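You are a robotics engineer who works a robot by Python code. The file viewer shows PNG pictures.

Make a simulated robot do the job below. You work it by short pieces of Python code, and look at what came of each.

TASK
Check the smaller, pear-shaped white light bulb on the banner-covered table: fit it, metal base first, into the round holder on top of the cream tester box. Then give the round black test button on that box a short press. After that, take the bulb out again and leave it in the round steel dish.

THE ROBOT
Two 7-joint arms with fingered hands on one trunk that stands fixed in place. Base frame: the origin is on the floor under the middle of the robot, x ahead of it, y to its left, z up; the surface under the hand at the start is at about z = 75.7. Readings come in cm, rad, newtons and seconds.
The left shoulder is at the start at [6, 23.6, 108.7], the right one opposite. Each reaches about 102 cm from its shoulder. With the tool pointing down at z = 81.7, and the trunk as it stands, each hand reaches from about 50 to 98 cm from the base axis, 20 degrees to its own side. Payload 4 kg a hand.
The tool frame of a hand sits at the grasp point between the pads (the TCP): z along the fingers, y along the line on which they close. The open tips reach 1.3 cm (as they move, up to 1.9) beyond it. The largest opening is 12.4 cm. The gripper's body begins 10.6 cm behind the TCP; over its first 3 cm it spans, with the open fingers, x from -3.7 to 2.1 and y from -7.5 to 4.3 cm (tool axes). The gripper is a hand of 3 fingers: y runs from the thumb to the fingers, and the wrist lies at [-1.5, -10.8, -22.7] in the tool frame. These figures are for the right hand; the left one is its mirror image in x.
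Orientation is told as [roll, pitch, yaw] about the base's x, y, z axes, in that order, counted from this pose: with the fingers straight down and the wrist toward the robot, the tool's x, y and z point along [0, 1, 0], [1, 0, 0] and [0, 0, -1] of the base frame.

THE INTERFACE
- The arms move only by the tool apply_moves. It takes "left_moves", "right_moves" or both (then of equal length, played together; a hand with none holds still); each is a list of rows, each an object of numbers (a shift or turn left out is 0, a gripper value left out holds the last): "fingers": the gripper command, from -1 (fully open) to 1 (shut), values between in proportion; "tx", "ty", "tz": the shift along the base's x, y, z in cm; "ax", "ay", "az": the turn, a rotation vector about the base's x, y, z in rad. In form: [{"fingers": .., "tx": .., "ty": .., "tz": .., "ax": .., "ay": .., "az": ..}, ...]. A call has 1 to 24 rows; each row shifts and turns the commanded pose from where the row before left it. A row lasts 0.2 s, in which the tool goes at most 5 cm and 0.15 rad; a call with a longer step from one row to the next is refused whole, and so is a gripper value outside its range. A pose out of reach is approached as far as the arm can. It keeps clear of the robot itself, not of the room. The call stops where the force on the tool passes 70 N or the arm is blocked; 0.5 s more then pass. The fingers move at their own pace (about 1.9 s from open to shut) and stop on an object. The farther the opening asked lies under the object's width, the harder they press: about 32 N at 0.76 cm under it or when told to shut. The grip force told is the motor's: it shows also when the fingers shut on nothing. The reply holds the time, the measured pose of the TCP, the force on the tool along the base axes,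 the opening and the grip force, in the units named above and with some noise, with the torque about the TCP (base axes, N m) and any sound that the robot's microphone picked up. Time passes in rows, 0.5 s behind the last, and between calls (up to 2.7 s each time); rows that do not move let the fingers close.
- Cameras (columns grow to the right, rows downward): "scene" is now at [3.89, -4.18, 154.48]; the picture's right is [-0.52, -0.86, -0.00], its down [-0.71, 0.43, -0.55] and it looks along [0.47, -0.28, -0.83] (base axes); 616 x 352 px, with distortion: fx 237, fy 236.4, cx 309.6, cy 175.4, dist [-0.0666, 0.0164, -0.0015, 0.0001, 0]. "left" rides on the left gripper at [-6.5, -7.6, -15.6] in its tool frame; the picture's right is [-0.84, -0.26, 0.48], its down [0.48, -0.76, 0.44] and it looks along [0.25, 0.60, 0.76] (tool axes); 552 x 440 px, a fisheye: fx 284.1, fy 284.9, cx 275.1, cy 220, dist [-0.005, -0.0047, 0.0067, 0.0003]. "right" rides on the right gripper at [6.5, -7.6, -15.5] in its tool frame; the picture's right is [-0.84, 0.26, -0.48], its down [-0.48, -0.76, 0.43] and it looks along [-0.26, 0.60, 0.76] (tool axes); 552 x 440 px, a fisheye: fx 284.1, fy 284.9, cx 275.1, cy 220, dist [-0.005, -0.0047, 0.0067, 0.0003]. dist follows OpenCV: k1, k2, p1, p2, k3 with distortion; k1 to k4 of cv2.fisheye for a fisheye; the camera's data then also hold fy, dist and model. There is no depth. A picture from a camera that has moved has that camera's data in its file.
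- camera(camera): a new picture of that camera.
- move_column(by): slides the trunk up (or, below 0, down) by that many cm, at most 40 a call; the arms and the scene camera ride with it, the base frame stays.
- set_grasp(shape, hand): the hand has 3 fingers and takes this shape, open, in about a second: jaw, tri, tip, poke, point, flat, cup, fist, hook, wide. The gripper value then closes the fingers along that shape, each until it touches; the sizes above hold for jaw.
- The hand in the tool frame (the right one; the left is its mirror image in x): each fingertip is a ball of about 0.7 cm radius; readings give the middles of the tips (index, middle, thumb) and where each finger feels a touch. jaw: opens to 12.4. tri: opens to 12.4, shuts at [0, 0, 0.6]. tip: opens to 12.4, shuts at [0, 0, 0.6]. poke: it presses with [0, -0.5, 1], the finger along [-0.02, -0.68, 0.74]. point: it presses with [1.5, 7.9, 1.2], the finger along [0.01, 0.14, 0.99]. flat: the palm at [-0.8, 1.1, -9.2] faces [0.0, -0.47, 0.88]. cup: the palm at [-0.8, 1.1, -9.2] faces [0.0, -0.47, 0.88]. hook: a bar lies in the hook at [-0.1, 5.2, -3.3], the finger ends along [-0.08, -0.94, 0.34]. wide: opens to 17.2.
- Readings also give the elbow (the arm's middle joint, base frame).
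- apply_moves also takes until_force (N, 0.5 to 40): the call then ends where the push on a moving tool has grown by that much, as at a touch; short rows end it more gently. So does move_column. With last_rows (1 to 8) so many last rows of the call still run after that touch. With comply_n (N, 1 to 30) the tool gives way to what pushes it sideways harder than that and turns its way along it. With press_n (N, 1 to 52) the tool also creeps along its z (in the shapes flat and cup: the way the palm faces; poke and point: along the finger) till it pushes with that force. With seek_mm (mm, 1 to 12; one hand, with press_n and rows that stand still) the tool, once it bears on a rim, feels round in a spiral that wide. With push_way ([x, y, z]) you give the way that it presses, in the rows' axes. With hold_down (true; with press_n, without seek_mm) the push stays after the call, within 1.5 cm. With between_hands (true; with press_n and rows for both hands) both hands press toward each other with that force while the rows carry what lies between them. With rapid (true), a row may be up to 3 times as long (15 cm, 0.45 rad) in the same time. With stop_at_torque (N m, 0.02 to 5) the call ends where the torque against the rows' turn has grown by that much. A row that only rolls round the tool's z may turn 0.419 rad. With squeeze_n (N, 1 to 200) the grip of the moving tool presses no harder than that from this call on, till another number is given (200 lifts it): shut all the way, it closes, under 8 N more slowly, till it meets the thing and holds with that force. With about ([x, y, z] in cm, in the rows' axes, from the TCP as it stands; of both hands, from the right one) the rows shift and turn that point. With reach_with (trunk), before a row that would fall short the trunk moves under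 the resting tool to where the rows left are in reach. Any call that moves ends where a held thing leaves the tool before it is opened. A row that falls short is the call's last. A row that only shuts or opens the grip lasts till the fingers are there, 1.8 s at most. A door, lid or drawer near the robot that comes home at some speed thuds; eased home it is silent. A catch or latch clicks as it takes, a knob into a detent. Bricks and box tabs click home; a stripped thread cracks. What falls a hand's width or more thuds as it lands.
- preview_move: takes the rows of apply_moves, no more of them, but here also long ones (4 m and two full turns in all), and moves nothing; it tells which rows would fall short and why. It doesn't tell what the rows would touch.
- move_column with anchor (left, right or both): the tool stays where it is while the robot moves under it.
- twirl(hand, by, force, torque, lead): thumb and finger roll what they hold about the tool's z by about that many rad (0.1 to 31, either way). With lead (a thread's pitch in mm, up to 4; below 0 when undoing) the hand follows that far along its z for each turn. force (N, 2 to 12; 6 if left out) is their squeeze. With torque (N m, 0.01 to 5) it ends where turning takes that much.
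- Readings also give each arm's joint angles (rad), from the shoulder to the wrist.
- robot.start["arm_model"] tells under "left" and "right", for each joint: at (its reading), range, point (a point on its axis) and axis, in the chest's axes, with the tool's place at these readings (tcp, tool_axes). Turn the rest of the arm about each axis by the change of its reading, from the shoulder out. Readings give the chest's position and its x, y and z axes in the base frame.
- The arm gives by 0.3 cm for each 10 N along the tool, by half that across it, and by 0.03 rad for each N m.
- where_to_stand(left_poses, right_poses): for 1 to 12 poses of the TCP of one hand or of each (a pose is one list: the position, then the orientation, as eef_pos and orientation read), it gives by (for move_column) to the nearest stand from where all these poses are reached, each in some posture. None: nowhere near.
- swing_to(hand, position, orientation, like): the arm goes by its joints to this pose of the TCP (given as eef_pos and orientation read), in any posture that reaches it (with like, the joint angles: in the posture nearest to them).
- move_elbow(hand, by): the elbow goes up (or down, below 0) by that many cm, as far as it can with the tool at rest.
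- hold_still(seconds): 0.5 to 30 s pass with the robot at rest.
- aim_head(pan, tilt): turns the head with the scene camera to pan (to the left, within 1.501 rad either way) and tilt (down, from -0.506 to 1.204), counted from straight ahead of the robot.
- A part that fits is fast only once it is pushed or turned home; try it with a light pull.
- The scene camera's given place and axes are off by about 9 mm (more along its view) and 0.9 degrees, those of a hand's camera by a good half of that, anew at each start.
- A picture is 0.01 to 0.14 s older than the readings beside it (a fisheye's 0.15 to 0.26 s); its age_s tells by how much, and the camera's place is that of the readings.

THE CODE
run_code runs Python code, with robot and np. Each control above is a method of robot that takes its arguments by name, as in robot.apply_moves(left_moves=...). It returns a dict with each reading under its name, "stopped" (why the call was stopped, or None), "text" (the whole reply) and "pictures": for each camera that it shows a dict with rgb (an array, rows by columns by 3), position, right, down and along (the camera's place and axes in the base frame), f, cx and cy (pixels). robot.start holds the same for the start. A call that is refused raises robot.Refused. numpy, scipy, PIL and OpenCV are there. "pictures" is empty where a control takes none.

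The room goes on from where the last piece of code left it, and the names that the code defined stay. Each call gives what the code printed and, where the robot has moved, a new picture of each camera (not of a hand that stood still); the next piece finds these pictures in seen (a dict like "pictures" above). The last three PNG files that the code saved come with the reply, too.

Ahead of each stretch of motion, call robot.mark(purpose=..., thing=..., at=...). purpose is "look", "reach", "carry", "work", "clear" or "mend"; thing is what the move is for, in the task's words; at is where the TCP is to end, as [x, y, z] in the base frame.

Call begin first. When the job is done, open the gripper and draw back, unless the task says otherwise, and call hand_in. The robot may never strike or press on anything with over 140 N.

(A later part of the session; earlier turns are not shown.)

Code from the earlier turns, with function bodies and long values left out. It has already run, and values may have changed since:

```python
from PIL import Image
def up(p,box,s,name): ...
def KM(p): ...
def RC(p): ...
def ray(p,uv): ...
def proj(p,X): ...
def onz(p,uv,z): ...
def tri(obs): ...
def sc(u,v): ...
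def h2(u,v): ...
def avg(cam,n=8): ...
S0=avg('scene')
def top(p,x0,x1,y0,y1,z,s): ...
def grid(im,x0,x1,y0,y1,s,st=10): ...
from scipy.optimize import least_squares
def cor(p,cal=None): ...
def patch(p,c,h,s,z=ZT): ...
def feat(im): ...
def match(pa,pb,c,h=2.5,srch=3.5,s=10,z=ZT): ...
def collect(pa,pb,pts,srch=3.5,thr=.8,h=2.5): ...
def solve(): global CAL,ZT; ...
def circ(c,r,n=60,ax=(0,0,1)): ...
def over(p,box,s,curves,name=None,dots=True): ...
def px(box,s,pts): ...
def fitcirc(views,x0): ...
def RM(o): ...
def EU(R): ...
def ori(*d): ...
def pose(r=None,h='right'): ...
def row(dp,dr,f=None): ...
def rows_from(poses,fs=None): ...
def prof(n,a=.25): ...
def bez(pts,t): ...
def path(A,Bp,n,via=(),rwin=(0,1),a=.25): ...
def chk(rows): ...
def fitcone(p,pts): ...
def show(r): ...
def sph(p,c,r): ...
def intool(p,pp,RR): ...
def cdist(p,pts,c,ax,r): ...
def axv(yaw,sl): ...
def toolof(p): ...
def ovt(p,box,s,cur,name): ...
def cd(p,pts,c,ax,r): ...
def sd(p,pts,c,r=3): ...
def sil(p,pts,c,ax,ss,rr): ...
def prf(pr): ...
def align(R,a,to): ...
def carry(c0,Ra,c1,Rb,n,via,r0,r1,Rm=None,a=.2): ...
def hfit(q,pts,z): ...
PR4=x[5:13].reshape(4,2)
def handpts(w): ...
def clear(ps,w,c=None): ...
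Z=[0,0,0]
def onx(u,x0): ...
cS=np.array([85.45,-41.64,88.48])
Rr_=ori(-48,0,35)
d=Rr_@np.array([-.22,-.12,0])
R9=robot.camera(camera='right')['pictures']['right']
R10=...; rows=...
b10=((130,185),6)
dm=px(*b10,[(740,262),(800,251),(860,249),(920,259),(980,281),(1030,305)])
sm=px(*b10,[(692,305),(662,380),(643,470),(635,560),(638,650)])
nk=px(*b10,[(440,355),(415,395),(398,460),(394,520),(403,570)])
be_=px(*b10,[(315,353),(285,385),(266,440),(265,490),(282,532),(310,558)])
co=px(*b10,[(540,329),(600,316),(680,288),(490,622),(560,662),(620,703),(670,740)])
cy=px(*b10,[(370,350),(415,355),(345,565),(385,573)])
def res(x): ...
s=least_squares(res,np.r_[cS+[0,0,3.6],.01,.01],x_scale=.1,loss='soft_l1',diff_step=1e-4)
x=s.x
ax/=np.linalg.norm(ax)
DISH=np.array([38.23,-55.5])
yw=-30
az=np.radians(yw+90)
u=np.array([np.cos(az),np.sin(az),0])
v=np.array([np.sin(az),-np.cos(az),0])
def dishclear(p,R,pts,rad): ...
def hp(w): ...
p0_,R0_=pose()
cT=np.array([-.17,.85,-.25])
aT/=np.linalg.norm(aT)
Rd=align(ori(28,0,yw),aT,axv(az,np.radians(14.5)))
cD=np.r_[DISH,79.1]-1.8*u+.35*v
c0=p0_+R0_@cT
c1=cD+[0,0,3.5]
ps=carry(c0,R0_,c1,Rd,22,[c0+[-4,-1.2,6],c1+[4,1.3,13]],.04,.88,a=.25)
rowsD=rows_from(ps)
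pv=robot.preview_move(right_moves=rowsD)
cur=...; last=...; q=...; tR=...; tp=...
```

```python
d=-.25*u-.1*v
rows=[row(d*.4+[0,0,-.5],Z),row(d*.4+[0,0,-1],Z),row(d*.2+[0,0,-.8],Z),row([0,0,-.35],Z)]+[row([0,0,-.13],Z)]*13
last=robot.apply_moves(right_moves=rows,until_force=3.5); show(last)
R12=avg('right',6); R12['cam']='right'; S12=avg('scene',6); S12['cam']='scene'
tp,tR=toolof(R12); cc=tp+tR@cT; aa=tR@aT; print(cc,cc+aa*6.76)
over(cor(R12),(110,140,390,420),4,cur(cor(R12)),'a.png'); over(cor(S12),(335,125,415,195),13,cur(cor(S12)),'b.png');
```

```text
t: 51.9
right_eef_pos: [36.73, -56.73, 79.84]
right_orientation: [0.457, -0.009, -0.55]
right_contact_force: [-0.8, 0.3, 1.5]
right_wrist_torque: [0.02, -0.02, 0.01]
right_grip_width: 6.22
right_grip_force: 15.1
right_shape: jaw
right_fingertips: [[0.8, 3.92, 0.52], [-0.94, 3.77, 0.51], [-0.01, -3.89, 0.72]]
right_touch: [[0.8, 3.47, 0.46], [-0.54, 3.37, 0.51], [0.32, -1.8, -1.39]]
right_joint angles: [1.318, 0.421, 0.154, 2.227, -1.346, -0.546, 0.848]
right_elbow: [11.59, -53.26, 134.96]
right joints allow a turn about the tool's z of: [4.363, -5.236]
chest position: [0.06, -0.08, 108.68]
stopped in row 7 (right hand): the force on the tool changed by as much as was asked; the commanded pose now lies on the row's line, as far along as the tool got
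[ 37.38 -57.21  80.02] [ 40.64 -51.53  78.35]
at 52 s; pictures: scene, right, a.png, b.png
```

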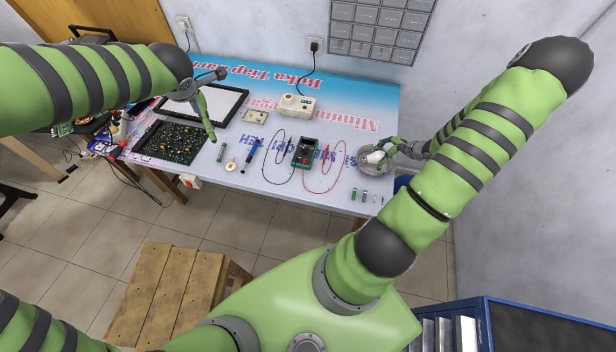

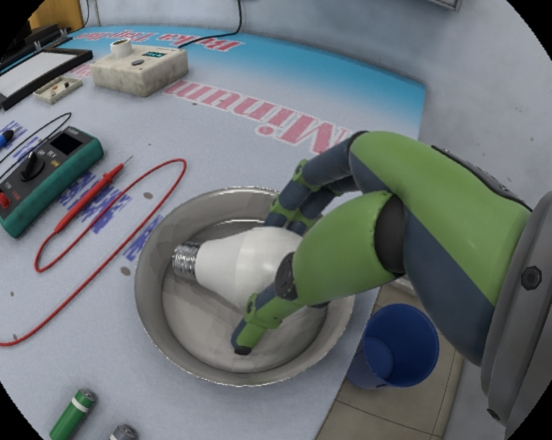

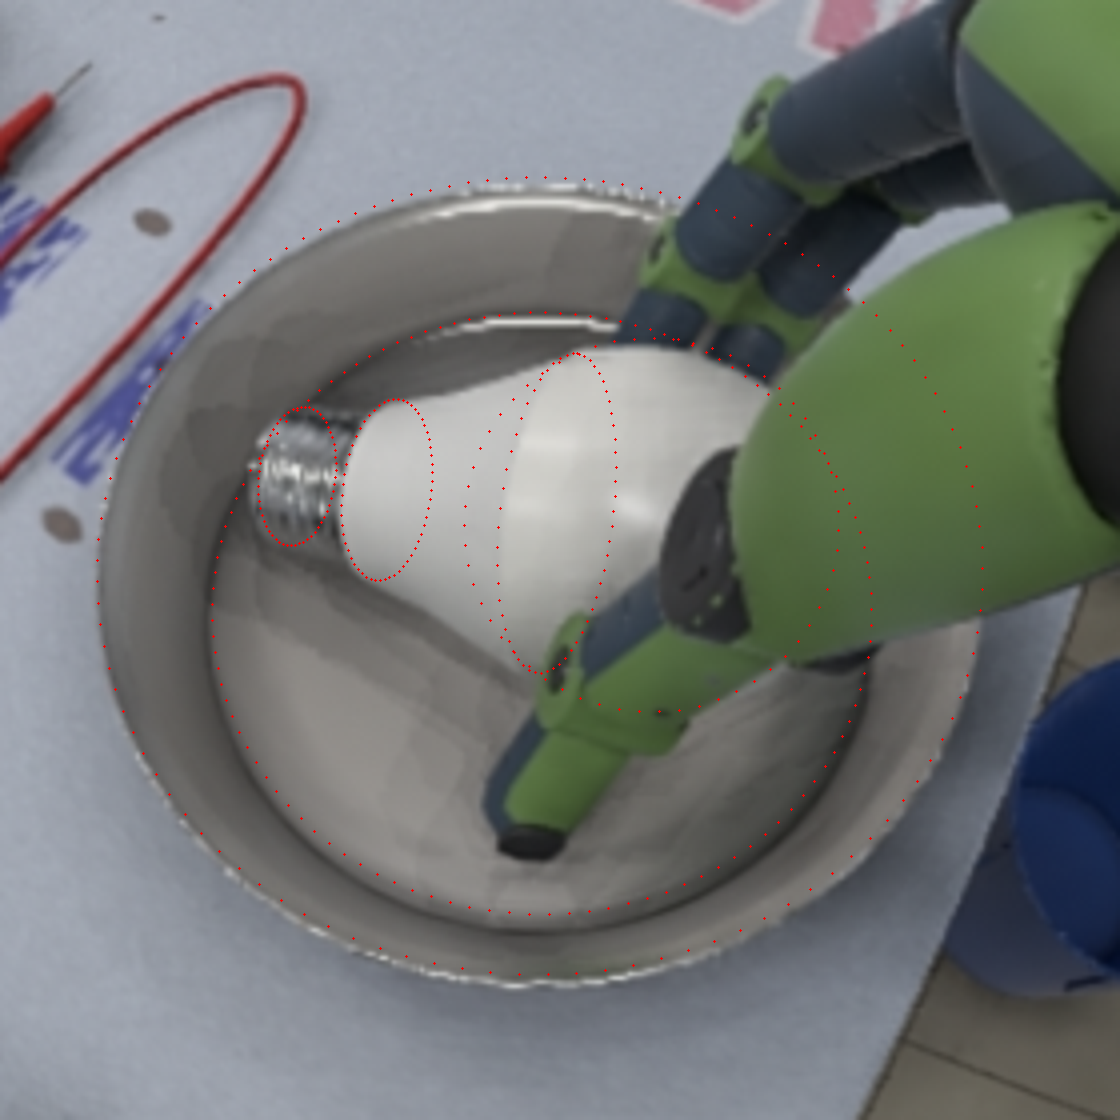

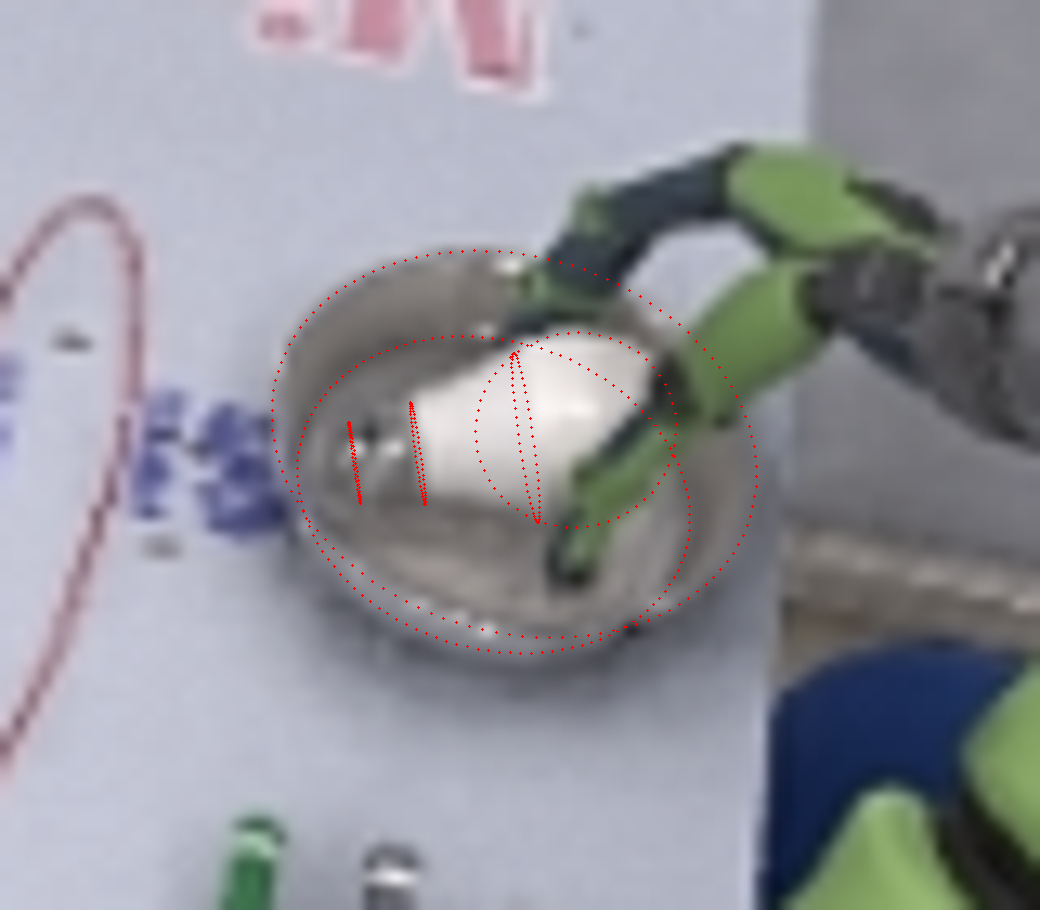

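```python
p0_,R0_=pose(); pE=p0_-9*R0_[:,2]+[0,0,8]
ps=path((p0_,R0_),(pE,R0_),11,via=[p0_-6*R0_[:,2]+.5*R0_[:,1]+[0,0,1]],a=.35)
cc=p0_+R0_@cT
print([round(float(np.min(np.linalg.norm(p+hp(7.9)@R.T-cc,axis=1))-3.7),2) for p,R in ps])
print([round(float(dishclear(p,R,hp(7.9),.8).min()),2) for p,R in ps])
fs=[-.28]*5+[-.45,-.6,-.75,-.9,-1,-1]
rows=[row(Z,Z,-.28),row(Z,Z,-.28)]+rows_from(ps,fs); chk(rows)
robot.mark(purpose='clear',thing='pear-shaped white light bulb',at=[float(a) for a in pE])
last=robot.apply_moves(right_moves=rows); show(last)
R13=avg('right',4); S13=avg('scene',6); L13=avg('left',4)
up(S13,(200,40,440,220),5,'a.png'); up(R13,(0,0,552,440),2,'b.png')
```

```text
[0.24, 0.21, 0.28, 0.8, 1.89, 3.36, 5.06, 6.93, 8.92, 10.73, 12.0, 12.45]
[0.55, 0.64, 0.89, 1.6, 3.0, 4.68, 6.57, 8.59, 10.71, 12.61, 13.94, 14.41]
13 rows, max step 2.1619183458439535 0.0
t: 56.0
right_eef_pos: [34.66, -59.98, 95.85]
right_orientation: [0.457, -0.007, -0.55]
right_contact_force: [0.0, 0.1, -0.1]
right_wrist_torque: [0.0, -0.01, -0.03]
right_grip_width: 11.69
right_grip_force: 0.1
right_shape: jaw
right_fingertips: [[0.82, 6.88, 0.52], [-0.93, 6.88, 0.53], [-0.01, -6.92, 0.26]]
right_joint angles: [1.295, 0.051, 0.084, 2.168, -1.963, -0.654, 1.602]
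right_elbow: [7.93, -42.45, 143.83]
right joints allow a turn about the tool's z of: [0.349, -5.411]
chest position: [0.05, -0.08, 108.69]
at 66 s; pictures: scene, right, a.png, b.png
```

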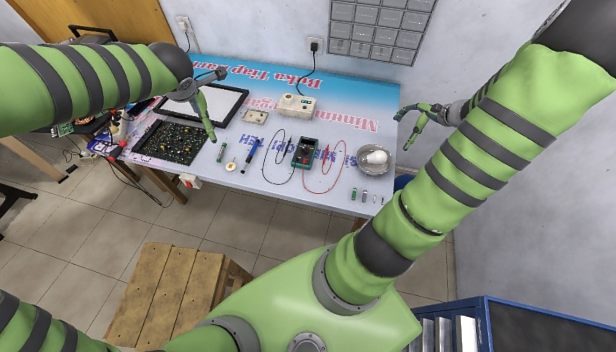

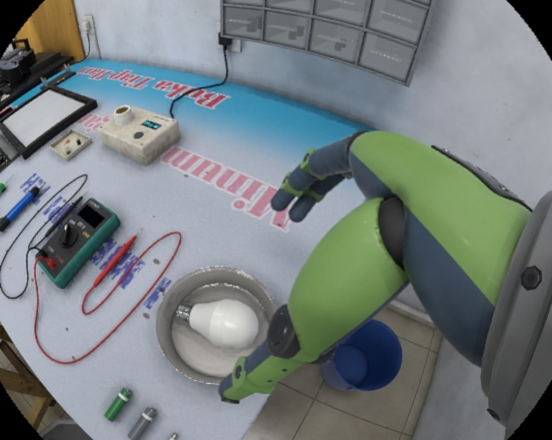

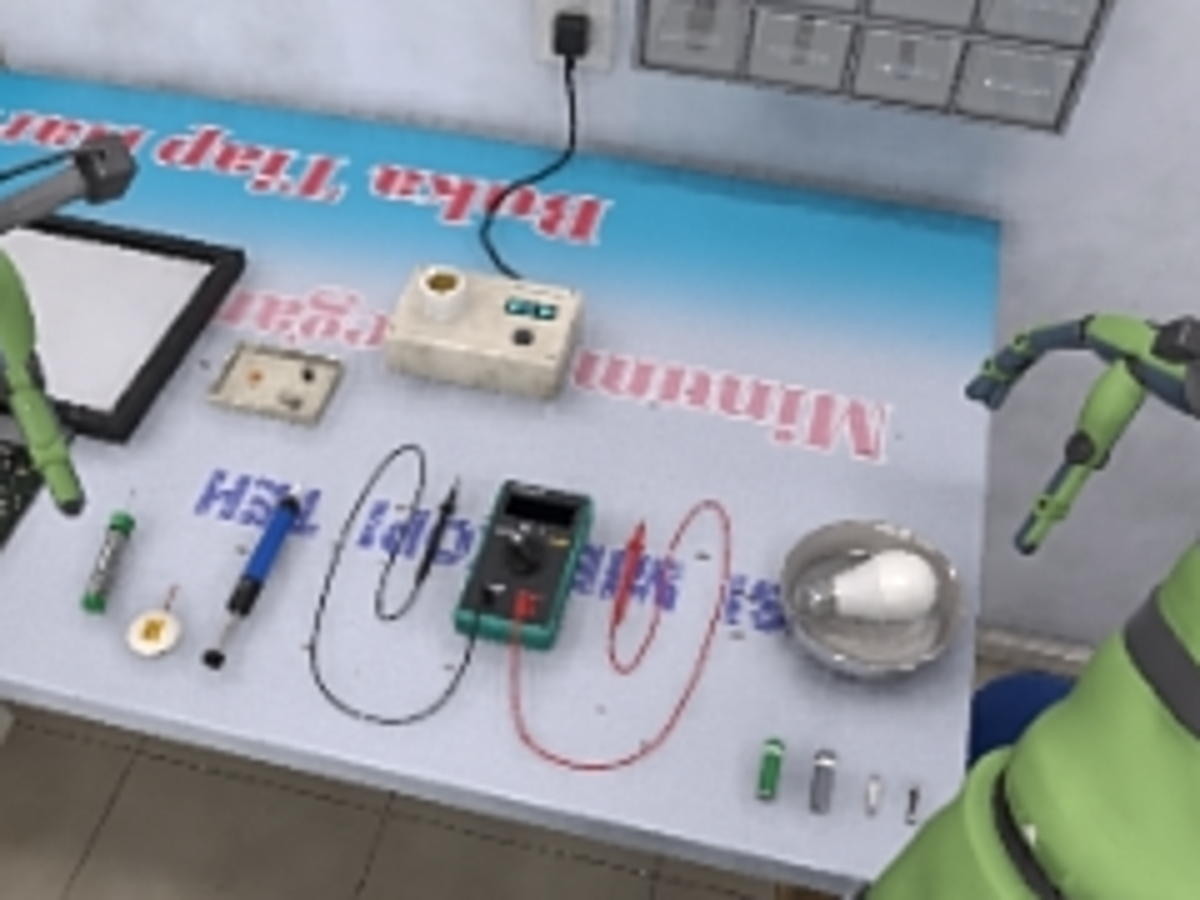

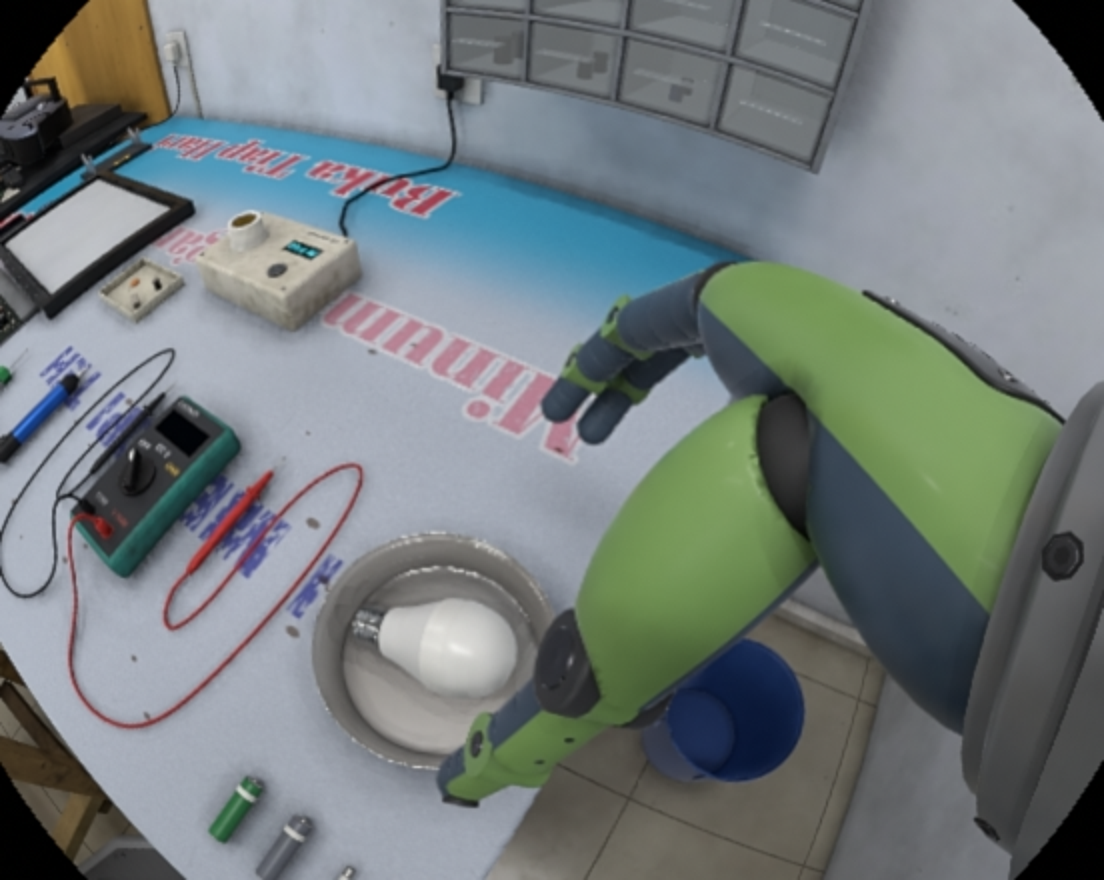

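```python
Ra=robot.camera(camera='right')['pictures']['right']
Sa=robot.camera(camera='scene')['pictures']['scene']
box=(150,260,290,390)
A=np.hstack([np.array(Image.fromarray(p['rgb']).crop(box).resize((560,520),Image.BICUBIC)) for p in (R13,Ra)]); Image.fromarray(A).save('a.png')
df=np.abs(S13['rgb'].astype(float)-S0['rgb']).max(2)
Image.fromarray(np.clip(df*3,0,255).astype(np.uint8)).crop((60,40,440,230)).resize((1140,570),Image.BICUBIC).save('b.png')
```

```text
at 69 s; pictures: a.png, b.png
```

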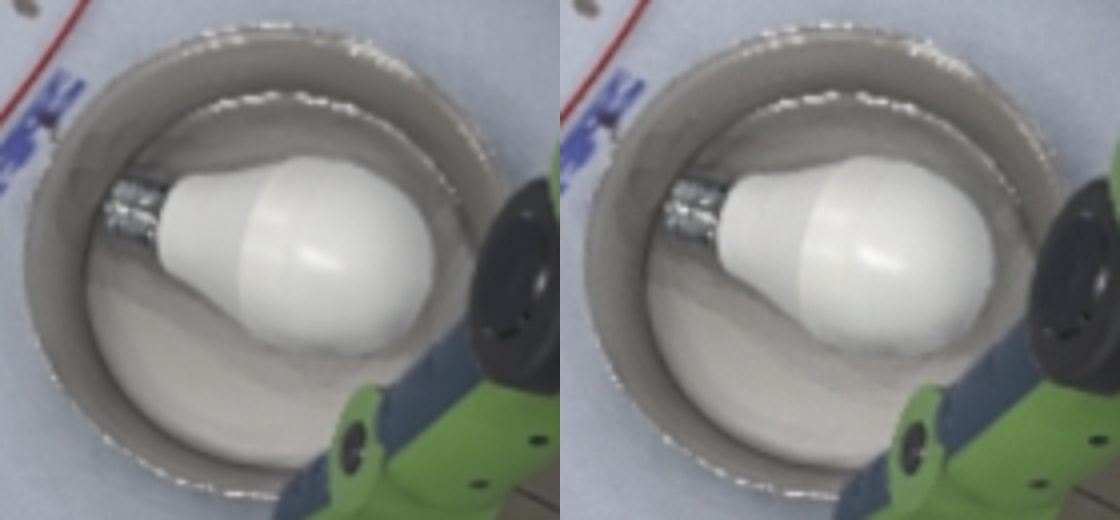

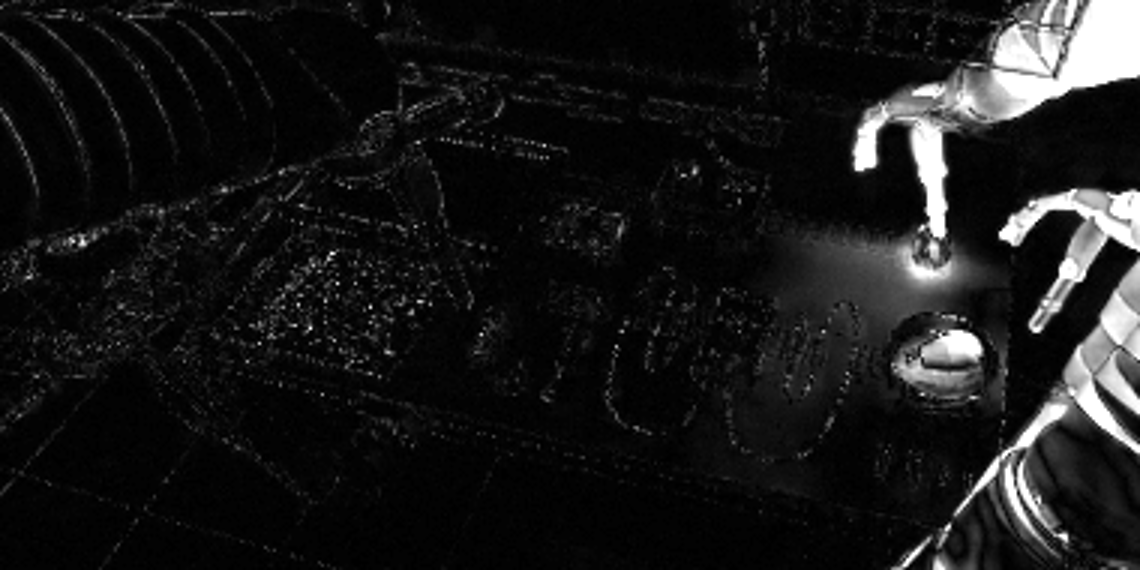

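Request:
hand_in()

```text
Handed in.
```

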